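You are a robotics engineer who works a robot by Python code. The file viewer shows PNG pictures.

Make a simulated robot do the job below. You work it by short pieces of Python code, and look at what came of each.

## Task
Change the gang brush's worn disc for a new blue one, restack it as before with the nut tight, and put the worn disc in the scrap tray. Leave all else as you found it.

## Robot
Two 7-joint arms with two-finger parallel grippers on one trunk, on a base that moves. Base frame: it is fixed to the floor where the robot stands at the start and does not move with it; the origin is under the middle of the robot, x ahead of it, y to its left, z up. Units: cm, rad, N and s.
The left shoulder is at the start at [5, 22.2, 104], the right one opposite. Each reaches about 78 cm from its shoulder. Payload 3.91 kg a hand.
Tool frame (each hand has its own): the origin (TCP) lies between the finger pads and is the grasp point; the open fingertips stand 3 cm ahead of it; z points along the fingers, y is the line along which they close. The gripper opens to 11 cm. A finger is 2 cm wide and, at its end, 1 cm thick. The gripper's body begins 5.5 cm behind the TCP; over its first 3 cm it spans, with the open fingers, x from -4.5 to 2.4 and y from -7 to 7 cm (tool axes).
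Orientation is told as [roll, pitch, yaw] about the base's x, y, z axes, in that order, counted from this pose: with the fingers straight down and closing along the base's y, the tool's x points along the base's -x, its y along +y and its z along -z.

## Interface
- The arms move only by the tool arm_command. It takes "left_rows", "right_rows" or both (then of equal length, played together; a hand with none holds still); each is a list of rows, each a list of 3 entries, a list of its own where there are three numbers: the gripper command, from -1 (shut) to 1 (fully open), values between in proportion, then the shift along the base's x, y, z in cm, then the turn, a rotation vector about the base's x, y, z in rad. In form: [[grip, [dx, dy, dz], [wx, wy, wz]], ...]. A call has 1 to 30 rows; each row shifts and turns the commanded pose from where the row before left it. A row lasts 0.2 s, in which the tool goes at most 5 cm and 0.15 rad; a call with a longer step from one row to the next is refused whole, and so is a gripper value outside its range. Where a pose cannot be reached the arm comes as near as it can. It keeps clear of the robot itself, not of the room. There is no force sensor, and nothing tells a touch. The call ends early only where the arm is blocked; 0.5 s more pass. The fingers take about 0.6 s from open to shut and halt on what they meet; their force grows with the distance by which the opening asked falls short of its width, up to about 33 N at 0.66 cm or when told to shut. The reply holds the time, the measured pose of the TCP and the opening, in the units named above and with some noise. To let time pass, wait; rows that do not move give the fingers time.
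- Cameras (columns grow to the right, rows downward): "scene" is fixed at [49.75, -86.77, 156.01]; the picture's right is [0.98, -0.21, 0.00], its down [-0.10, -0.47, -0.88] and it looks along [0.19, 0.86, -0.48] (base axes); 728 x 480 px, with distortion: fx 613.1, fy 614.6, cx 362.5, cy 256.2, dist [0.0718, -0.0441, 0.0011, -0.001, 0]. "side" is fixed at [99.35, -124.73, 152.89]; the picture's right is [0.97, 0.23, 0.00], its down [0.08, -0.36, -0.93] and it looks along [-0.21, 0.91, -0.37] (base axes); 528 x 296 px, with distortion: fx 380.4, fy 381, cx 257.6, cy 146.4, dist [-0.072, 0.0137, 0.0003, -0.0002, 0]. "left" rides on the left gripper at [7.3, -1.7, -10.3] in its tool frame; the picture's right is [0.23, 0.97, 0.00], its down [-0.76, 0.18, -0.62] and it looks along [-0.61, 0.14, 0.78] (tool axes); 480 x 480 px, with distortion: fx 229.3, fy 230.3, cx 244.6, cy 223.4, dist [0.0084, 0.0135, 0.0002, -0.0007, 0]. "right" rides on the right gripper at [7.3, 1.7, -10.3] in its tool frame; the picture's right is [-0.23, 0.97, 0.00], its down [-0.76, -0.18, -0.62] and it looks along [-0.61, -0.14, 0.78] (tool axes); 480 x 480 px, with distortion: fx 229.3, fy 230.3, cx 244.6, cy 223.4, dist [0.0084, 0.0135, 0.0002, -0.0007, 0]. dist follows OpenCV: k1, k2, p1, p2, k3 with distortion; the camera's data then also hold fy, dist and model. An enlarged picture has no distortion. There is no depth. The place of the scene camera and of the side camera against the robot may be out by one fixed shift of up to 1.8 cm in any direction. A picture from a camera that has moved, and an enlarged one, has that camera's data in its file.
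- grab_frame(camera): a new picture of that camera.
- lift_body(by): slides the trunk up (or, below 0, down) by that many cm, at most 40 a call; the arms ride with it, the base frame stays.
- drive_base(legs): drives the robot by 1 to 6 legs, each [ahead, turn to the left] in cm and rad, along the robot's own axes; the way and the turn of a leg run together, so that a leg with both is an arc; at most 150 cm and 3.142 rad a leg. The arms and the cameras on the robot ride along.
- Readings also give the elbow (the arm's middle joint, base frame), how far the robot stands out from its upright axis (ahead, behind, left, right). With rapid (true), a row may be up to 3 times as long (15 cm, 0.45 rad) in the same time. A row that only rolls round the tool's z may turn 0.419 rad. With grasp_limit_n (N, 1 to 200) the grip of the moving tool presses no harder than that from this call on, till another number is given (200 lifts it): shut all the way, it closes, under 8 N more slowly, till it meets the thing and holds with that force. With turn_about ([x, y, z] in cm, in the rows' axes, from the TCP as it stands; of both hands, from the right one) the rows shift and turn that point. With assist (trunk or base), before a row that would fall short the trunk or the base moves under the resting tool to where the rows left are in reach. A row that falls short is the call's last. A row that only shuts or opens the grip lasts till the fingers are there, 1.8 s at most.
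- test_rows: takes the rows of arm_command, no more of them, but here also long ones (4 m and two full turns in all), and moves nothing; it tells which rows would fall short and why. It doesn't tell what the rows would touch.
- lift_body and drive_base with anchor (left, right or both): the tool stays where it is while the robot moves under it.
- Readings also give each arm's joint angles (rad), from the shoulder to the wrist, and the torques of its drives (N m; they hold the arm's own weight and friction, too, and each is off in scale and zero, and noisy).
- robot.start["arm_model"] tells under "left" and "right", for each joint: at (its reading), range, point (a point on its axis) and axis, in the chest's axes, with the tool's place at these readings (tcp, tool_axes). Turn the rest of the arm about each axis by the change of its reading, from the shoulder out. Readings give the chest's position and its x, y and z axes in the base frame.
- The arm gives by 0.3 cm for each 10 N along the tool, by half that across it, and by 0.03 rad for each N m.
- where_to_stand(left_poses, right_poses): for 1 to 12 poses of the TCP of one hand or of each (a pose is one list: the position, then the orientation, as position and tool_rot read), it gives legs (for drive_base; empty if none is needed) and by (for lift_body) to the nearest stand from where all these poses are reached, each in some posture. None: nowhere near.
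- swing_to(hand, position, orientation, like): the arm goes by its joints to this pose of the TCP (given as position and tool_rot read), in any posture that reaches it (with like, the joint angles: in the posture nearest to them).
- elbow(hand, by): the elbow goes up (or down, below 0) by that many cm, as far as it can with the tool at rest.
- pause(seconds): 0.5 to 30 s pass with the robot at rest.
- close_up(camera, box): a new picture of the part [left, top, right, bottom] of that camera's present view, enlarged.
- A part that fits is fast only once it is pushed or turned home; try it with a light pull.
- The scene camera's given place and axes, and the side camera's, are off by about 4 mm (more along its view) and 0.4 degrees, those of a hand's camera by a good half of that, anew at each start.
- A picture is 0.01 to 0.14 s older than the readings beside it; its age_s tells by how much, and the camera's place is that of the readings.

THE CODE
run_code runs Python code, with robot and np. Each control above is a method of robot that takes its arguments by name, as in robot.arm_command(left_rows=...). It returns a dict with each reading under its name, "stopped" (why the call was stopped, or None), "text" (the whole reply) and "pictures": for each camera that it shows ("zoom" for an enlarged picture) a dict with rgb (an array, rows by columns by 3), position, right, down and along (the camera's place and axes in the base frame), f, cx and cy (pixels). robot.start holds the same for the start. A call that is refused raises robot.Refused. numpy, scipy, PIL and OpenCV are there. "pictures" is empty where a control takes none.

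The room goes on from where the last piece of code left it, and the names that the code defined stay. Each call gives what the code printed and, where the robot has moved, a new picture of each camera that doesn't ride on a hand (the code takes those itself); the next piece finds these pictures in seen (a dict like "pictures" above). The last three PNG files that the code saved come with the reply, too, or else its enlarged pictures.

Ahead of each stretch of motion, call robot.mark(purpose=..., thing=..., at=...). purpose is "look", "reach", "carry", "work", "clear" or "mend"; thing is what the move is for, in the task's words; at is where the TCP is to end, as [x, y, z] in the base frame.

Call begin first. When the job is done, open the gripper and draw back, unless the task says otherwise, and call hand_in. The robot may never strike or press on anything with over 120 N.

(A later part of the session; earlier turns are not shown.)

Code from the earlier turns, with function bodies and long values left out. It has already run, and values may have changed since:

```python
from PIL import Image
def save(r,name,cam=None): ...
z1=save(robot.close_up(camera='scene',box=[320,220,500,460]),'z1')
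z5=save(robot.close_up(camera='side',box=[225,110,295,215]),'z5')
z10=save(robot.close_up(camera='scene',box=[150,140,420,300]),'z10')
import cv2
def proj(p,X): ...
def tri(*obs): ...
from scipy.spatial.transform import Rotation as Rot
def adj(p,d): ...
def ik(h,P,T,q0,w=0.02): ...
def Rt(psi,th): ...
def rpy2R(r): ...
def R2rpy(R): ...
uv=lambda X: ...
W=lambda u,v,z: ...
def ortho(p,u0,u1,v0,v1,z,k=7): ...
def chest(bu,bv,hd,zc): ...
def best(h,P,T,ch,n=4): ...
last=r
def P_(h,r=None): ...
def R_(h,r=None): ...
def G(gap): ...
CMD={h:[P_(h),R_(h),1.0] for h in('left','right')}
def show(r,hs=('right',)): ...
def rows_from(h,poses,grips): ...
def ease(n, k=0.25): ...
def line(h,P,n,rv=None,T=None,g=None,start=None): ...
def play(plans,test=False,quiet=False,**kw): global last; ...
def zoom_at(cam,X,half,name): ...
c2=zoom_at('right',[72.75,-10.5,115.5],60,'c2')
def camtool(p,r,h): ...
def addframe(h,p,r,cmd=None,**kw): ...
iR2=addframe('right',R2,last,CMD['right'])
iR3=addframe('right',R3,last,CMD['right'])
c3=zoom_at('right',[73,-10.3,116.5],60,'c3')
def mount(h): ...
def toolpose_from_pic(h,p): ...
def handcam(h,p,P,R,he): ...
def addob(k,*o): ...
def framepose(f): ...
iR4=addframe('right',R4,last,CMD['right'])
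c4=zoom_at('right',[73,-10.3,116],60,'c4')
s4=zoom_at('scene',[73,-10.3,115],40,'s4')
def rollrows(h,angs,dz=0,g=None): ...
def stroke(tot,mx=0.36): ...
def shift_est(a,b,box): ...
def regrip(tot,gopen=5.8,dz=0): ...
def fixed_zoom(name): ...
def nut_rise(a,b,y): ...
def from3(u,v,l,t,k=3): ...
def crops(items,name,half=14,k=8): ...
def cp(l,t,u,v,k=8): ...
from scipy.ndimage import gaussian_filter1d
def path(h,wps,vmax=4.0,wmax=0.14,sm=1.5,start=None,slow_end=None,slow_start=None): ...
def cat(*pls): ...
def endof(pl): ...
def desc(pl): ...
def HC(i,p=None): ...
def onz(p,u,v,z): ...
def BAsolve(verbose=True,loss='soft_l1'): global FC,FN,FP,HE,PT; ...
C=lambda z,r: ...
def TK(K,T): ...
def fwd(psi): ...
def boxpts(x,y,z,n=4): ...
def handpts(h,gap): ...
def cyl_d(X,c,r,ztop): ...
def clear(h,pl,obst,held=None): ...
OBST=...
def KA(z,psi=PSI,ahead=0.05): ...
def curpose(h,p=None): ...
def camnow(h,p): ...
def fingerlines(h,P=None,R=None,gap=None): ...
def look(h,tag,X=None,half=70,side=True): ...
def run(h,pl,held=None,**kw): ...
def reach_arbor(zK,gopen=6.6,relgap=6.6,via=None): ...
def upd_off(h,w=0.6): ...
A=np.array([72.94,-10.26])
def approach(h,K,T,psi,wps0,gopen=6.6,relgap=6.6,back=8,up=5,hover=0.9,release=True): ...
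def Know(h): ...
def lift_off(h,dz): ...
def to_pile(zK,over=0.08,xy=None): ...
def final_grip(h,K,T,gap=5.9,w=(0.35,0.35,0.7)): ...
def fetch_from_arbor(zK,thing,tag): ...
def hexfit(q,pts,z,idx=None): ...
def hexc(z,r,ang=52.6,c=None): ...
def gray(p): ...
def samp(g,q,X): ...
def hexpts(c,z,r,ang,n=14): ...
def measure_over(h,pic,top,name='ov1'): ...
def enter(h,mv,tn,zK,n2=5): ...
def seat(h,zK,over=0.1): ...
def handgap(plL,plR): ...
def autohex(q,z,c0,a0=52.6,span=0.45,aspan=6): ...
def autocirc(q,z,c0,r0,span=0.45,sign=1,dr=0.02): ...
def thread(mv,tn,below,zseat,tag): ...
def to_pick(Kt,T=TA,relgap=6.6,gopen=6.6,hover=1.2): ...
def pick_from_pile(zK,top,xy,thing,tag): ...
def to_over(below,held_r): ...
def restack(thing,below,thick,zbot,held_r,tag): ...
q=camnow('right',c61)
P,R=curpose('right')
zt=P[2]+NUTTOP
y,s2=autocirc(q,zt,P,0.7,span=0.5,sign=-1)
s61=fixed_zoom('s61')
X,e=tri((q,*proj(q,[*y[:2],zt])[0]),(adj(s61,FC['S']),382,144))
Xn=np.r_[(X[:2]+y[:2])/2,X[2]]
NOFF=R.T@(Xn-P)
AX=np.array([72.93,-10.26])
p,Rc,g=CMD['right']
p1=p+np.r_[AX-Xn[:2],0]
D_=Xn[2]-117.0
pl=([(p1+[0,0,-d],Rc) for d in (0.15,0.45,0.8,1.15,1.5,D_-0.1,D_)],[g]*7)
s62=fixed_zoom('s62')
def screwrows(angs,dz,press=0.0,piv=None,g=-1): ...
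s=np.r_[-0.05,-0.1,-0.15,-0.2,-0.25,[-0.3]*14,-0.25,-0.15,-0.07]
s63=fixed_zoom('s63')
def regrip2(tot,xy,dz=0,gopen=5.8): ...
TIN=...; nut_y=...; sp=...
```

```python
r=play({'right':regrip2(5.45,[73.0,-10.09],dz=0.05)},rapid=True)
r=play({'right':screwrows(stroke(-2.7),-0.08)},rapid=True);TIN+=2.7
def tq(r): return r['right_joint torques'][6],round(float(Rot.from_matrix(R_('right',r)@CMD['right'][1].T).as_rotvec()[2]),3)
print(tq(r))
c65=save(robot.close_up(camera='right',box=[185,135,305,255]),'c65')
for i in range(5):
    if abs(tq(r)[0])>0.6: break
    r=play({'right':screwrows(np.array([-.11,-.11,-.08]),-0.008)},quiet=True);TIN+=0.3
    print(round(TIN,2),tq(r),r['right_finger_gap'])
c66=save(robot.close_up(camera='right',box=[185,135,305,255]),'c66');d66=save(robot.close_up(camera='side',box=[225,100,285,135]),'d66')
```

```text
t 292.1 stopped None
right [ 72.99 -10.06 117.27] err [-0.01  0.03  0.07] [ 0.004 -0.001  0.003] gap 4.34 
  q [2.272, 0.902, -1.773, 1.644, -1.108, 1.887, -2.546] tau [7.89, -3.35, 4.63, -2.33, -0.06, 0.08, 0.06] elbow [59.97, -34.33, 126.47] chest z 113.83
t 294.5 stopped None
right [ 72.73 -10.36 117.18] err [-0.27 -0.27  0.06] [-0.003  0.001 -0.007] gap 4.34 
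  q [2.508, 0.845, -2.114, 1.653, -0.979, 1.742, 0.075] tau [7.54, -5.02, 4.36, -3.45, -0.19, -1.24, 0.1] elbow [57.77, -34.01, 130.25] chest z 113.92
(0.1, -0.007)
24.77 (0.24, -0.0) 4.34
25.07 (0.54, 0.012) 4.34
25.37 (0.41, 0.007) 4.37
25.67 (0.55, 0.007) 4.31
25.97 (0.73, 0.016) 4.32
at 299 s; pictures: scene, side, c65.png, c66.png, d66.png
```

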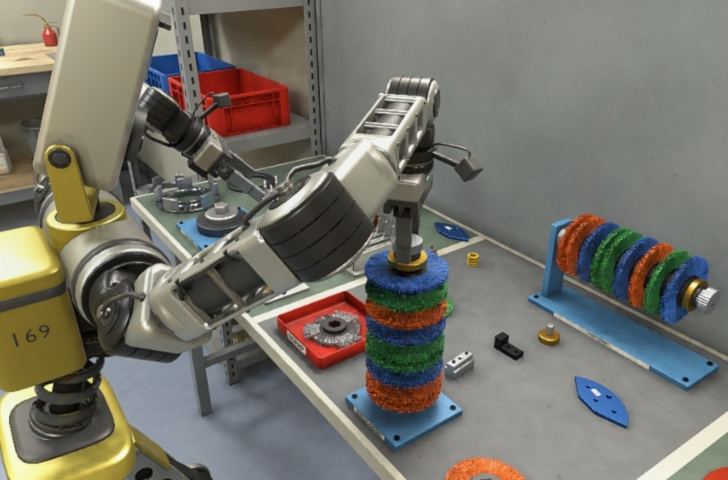

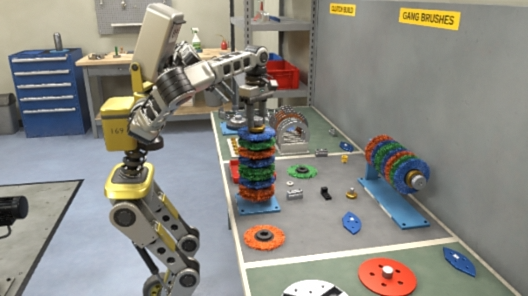

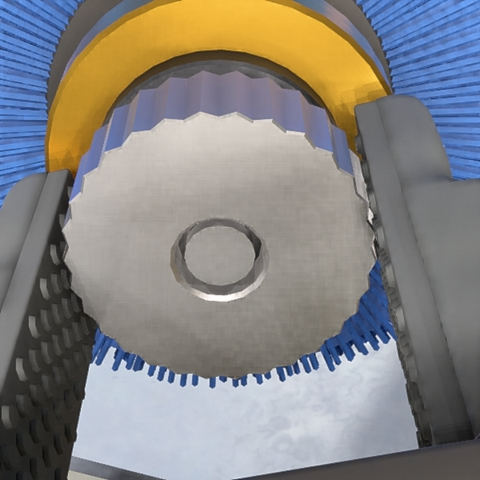

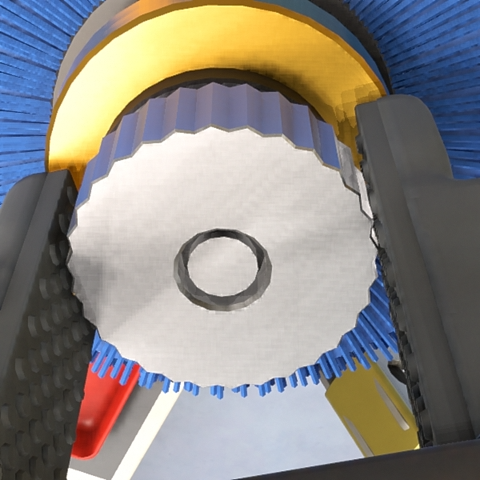

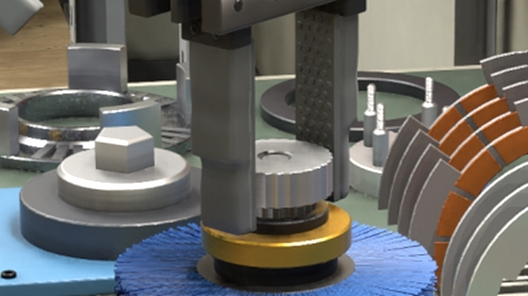

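```python
def knurl(q,z,c0):
    y,_=autocirc(q,z,c0,0.7,span=0.3,sign=-1);g=gray(q);t=np.linspace(0,2*np.pi,1440,endpoint=False);out=[]
    best=None
    for N in (24,26,28,30,32):
        v=0
        for r_ in (2.12,2.15):
            X=np.c_[y[0]+r_*np.cos(t),y[1]+r_*np.sin(t),np.full(len(t),z)];s=samp(g,q,X);s=s-gaussian_filter1d(s,30,mode='wrap')
            dirc=q['position'][:2]-y[:2];ang=np.arctan2(dirc[1],dirc[0]);w_=(np.cos(t-ang-np.pi)>0.55)*1.0   # far edge: clean silhouette
            w2=(np.cos(t-ang)>0.55)*1.0
            v=v+np.array([(s*w_*np.exp(1j*N*t)).sum(),(s*w2*np.exp(1j*N*t)).sum()])
        out.append((N,np.abs(v).round(0),(np.degrees(np.angle(v))/N%(360/N)).round(1)))
    return y.round(2),out
for n,q in [('orig c3',HC(iR3,c3)),('orig c4',HC(iR4,c4)),('now',camnow('right',c66))]:
    y,o=knurl(q,116.3,A);print(n,y,max(o,key=lambda a:a[1].sum()))
q=HC(iR2,c2);y,o=knurl(q,116.3,A);print('orig c2',y,max(o,key=lambda a:a[1].sum()))
s66=fixed_zoom('s66')
Image.fromarray(np.hstack([cv2.resize(p['rgb'][190:400,270:490],None,fx=2.4,fy=2.4,interpolation=cv2.INTER_CUBIC) for p in (s4,s66)])).save('t1.png')
```

```text
orig c3 [ 72.9  -10.29   0.69] (30, array([13988., 13974.]), array([4.8, 4.8]))
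orig c4 [ 73.01 -10.26   0.7 ] (30, array([11285.,  7430.]), array([ 4.8, 10.9]))
now [ 72.84 -10.2    0.71] (30, array([7625., 6889.]), array([9.9, 9.8]))
orig c2 [ 73.01 -10.24   0.65] (30, array([ 3429., 15246.]), array([4.4, 5.4]))
at 299 s; pictures: s66.png, t1.png
```

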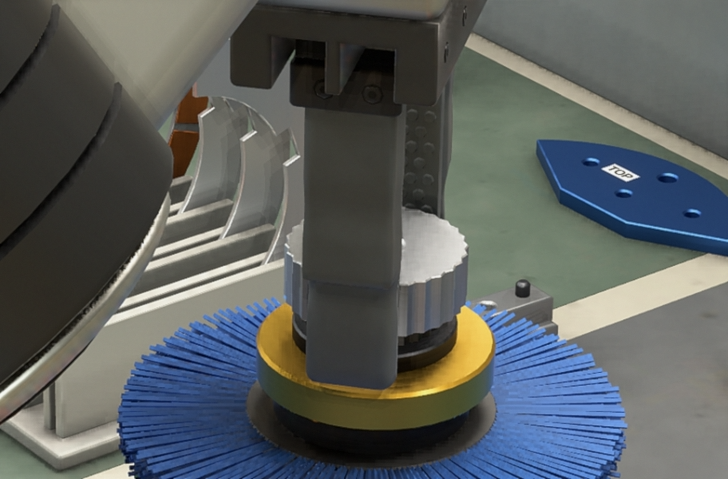

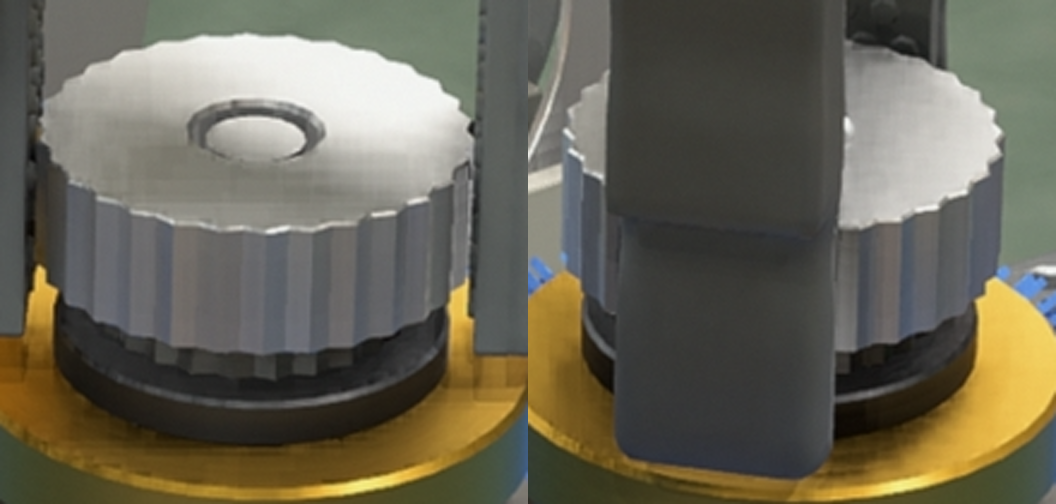

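```python
r=play({'right':screwrows(np.array([-.05,-.05]),0)});TIN+=0.1
c67=save(robot.close_up(camera='right',box=[185,135,305,255]),'c67');s67=fixed_zoom('s67')
y,o=knurl(camnow('right',c67),116.3,A);print(y,max(o,key=lambda a:a[1].sum()),tq(r))
Image.fromarray(np.hstack([cv2.resize(p['rgb'][200:370,380:490],None,fx=4,fy=4,interpolation=cv2.INTER_CUBIC) for p in (s66,s67)])).save('t1.png')
```

```text
t 299.9 stopped None
right [ 72.95 -10.2  117.19] err [-0.05 -0.11  0.11] [ 0.001 -0.001  0.01 ] gap 4.35 
  q [2.569, 0.817, -2.206, 1.648, -0.937, 1.698, 1.628] tau [7.54, -4.45, 4.43, -3.19, 0.07, -0.73, 0.57] elbow [57.0, -33.54, 131.29] chest z 113.9
[ 72.93 -10.16   0.7 ] (30, array([11314., 11848.]), array([9.7, 9.8])) (0.57, 0.01)
at 300 s; pictures: scene, side, c67.png, s67.png, t1.png
```

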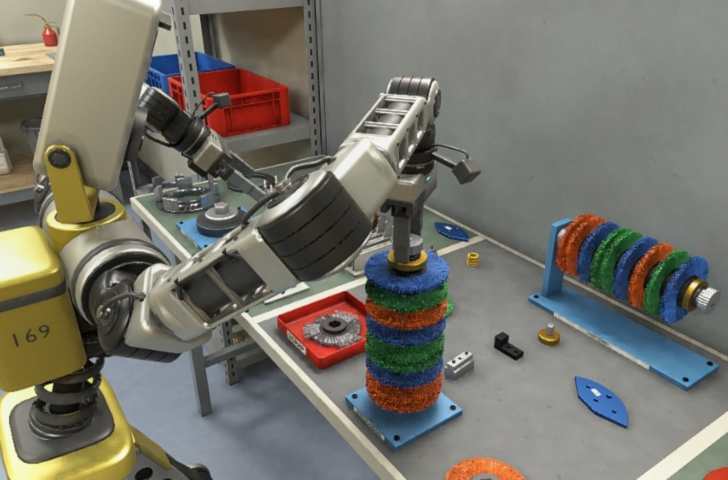

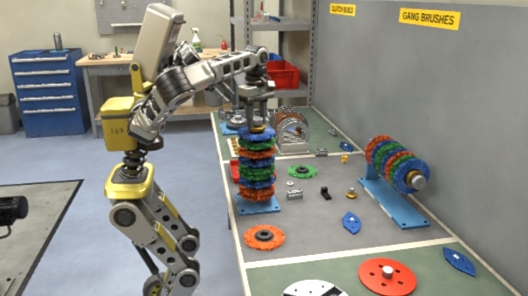

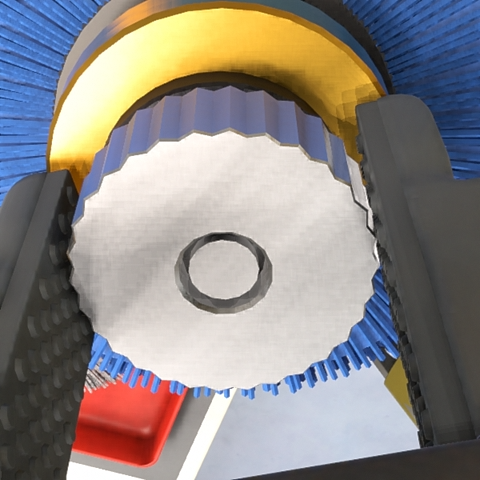

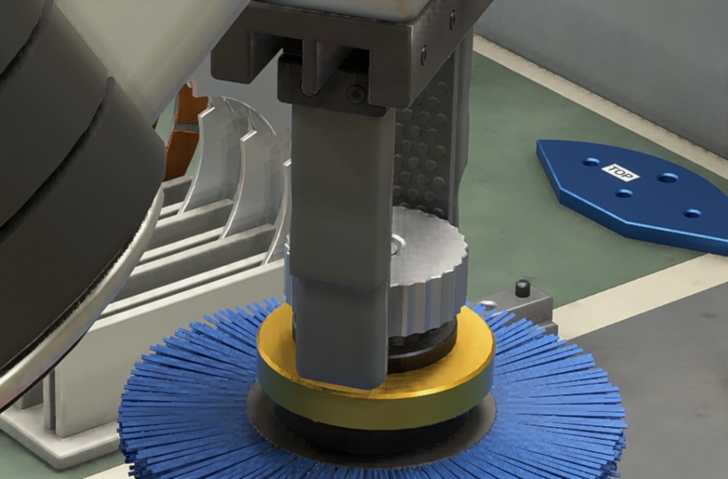

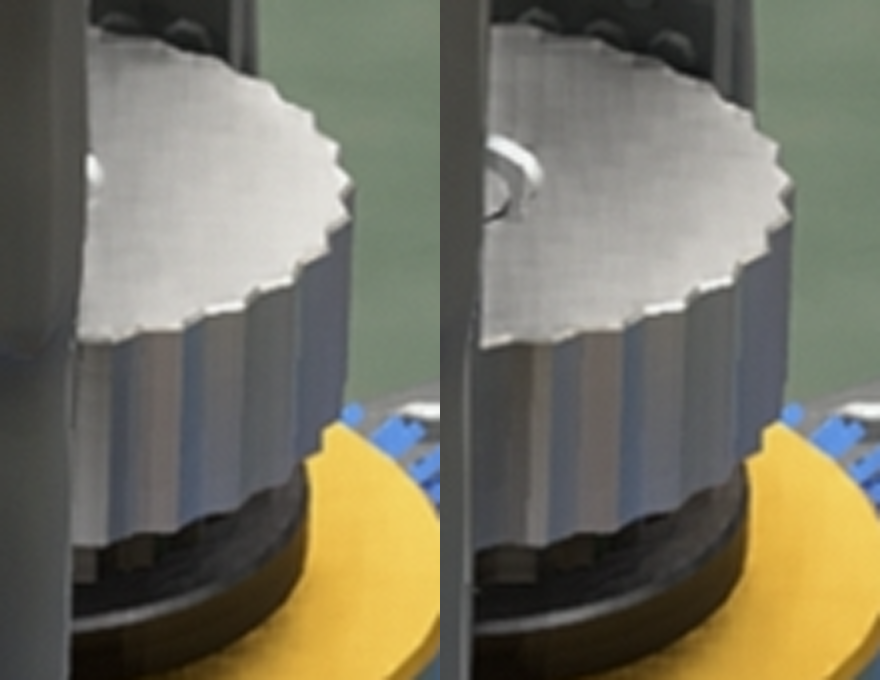

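```python
p0,R0_,_=CMD['right'];END=W(52,-58,124)
robot.mark(purpose='clear',thing='the finished gang brush',at=list(map(float,END)))
rel=([(p0,R0_)],[G(7)])
OBST.pop('nut');OBST['nut2']=(A,2.2,116.3)
pl=cat(rel,path('right',[(p0+[0,0,6.5],None,9),(END,[0,0,0.9],11)],vmax=4.4,start=endof(rel)))
run('right',pl)
f1_=save(robot.close_up(camera='side',box=[225,110,295,215]),'fin1')
f2_=save(robot.close_up(camera='scene',box=[320,220,500,460]),'fin2')
f3_=save(robot.close_up(camera='scene',box=[150,140,420,300]),'fin3')
Image.fromarray(np.vstack([np.hstack([z5['rgb'],f1_['rgb']])])).save('cmp1.png')
Image.fromarray(np.hstack([z1['rgb'],f2_['rgb']])).save('cmp2.png')
Image.fromarray(np.hstack([z10['rgb'],f3_['rgb']])).save('cmp3.png')
```

```text
{('fing', 'stack'): 2.1, ('fing', 'arbor'): 2.0, ('fing', 'col'): 0.4, ('fing', 'nut2'): 1.1}
right hand would fall short: row 9, 10, 11, 12 (row 9: joint 1, 6 at its end (1 is at the shoulder); short by 0.5 cm and 0.017 rad; another posture of the arm reaches the last pose; with assist the robot looks for a place from which the rows are in reach)
Traceback (most recent call last):
  File "code92", line 7, in <module>
    run('right',pl)
    ~~~^^^^^^^^^^^^
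  File "code44", line 14, in run
    if 'every row is in reach' not in t['text']: print(t['text']);raise Exception('not in reach')
                                                                  ^^^^^^^^^^^^^^^^^^^^^^^^^^^^^^^
Exception: not in reach
at 300 s; pictures: scene, side
```

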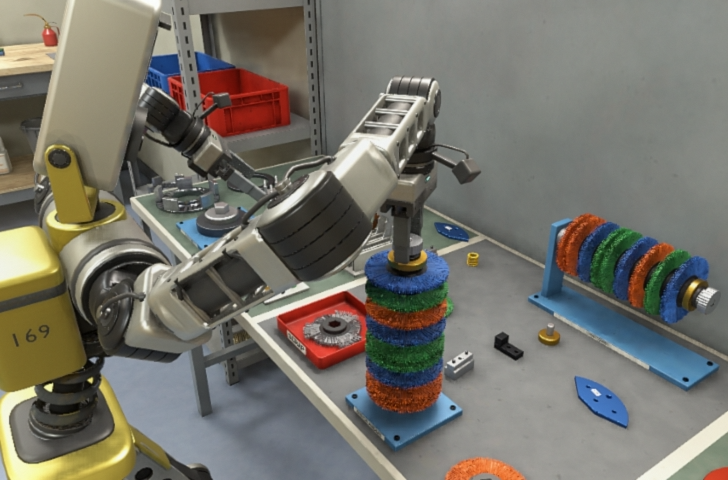

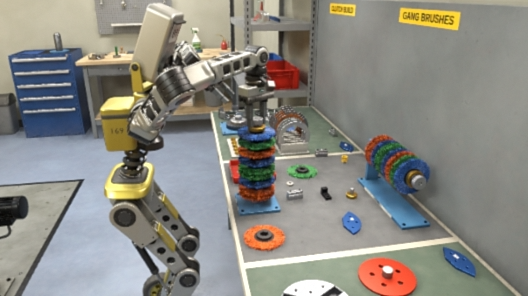

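```python
END=W(57,-60,121)
robot.mark(purpose='clear',thing='the finished gang brush',at=list(map(float,END)))
pl=cat(rel,path('right',[(p0+[0,0,6.0],None,9),(END,Rt(15,35),11)],vmax=4.4,start=endof(rel)))
run('right',pl)
f1_=save(robot.close_up(camera='side',box=[225,110,295,215]),'fin1')
f2_=save(robot.close_up(camera='scene',box=[320,220,500,460]),'fin2')
f3_=save(robot.close_up(camera='scene',box=[150,140,420,300]),'fin3')
Image.fromarray(np.vstack([np.hstack([z5['rgb'],f1_['rgb']])])).save('cmp1.png')
Image.fromarray(np.hstack([z1['rgb'],f2_['rgb']])).save('cmp2.png')
Image.fromarray(np.hstack([z10['rgb'],f3_['rgb']])).save('cmp3.png')
```

```text
{('fing', 'stack'): 2.1, ('fing', 'arbor'): 2.0, ('fing', 'col'): 0.4, ('fing', 'nut2'): 1.1}
t 303.3 stopped None
right [ 75.84 -33.04 121.06] err [-0.07 -0.08  0.06] [ 0.    -0.     0.006] gap 10.88 
  q [2.66, 1.583, -1.801, 1.796, -1.58, 1.829, 0.288] tau [3.08, -9.95, 4.08, -0.81, -0.11, -0.8, 0.03] elbow [49.2, -46.49, 115.07] chest z 113.85
at 303 s; pictures: scene, side, cmp1.png, cmp2.png, cmp3.png
```

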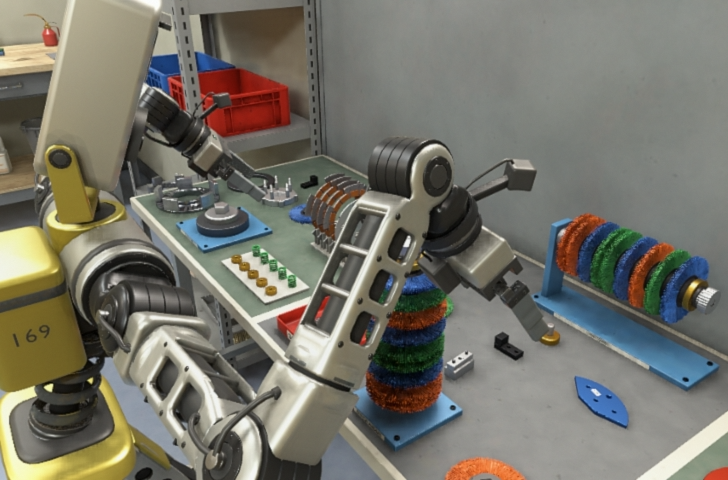

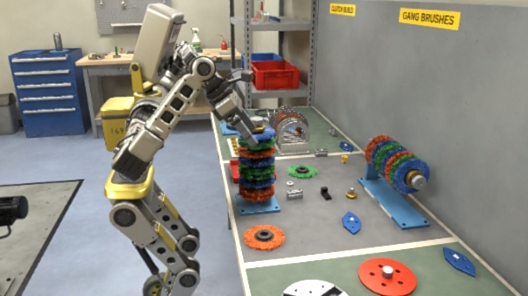

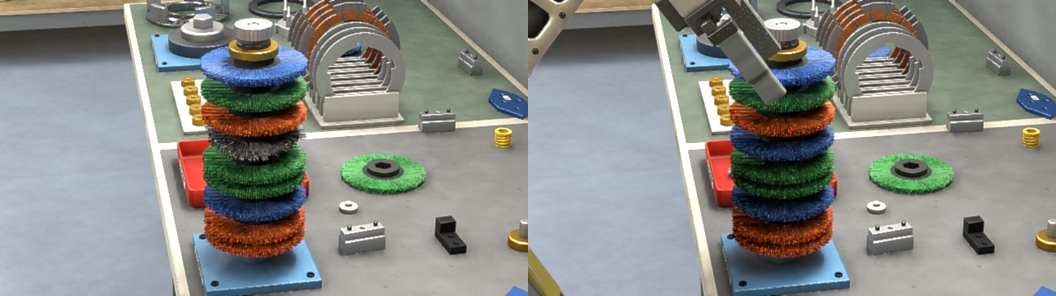

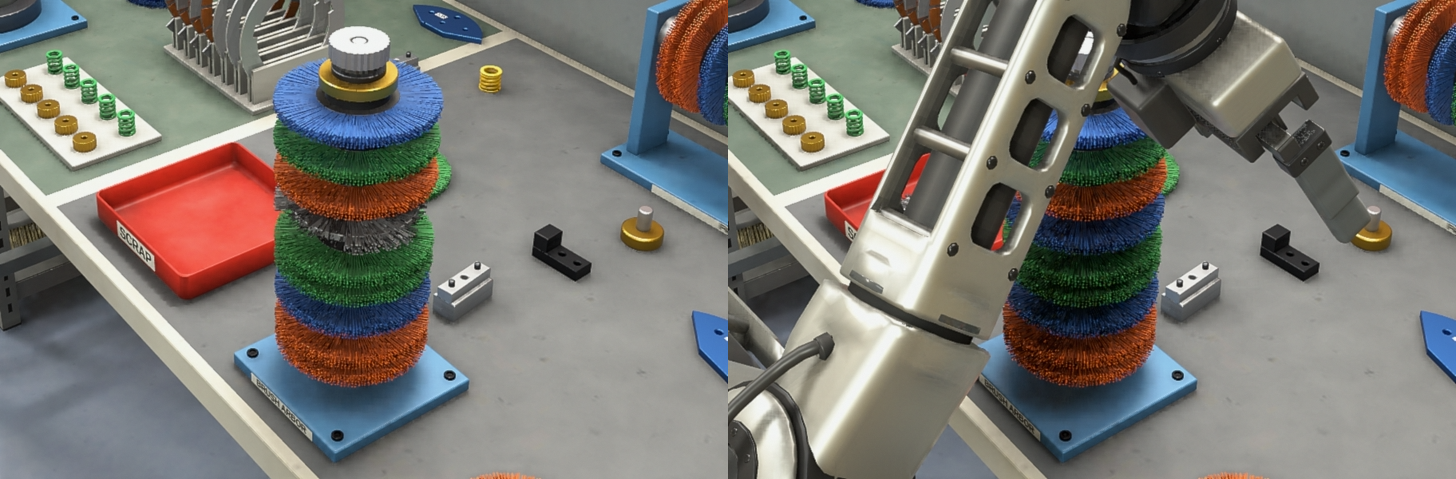

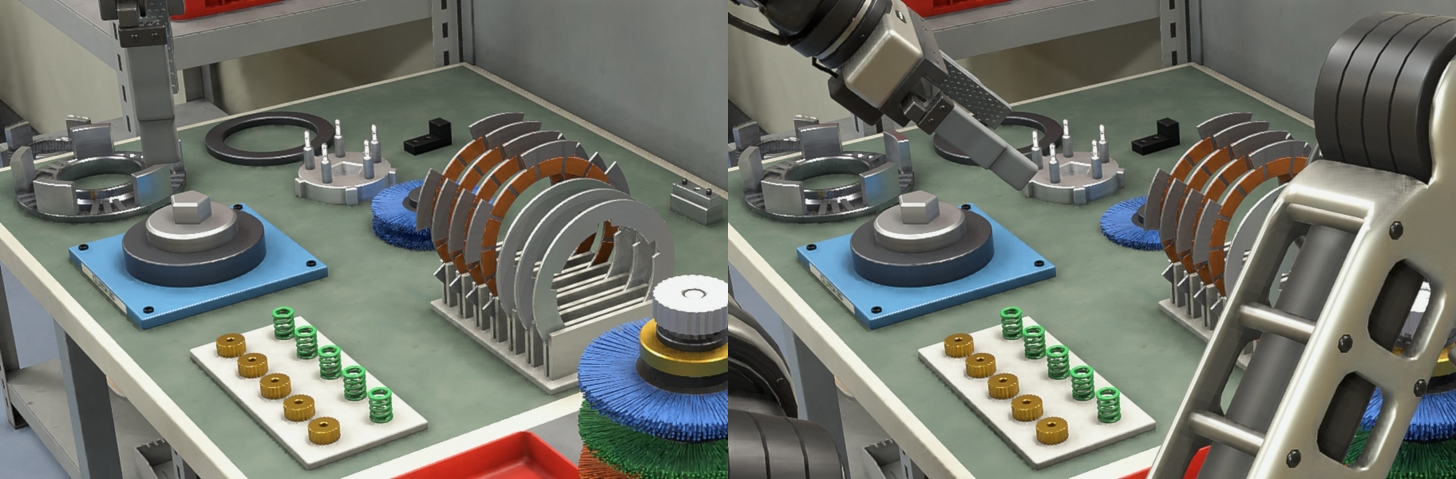

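```python
a=save(robot.grab_frame(camera='left'),'fl');b=save(robot.grab_frame(camera='right'),'fr')
print(last['left_finger_gap'],last['right_finger_gap'])
```

```text
10.81 10.88
at 303 s; pictures: fl.png, fr.png
```

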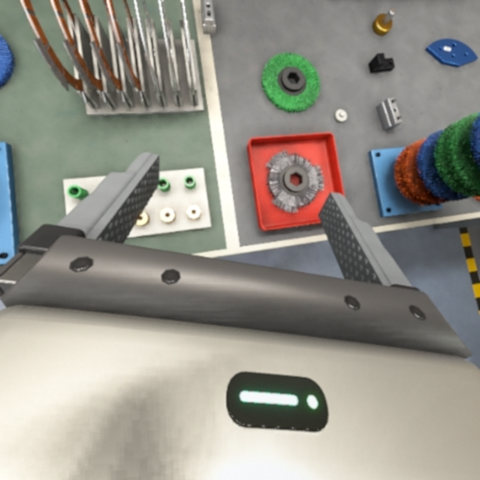

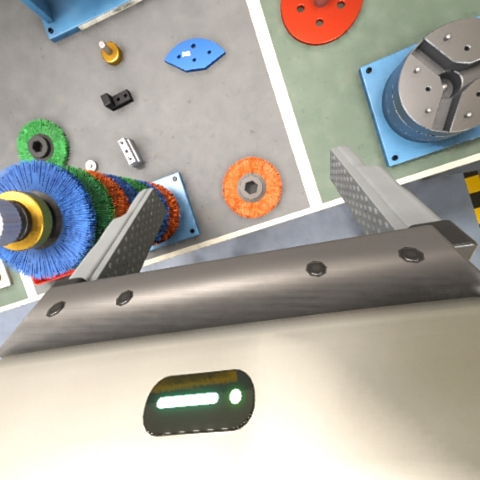

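Request:
hand_in()

```text
Handed in.
```

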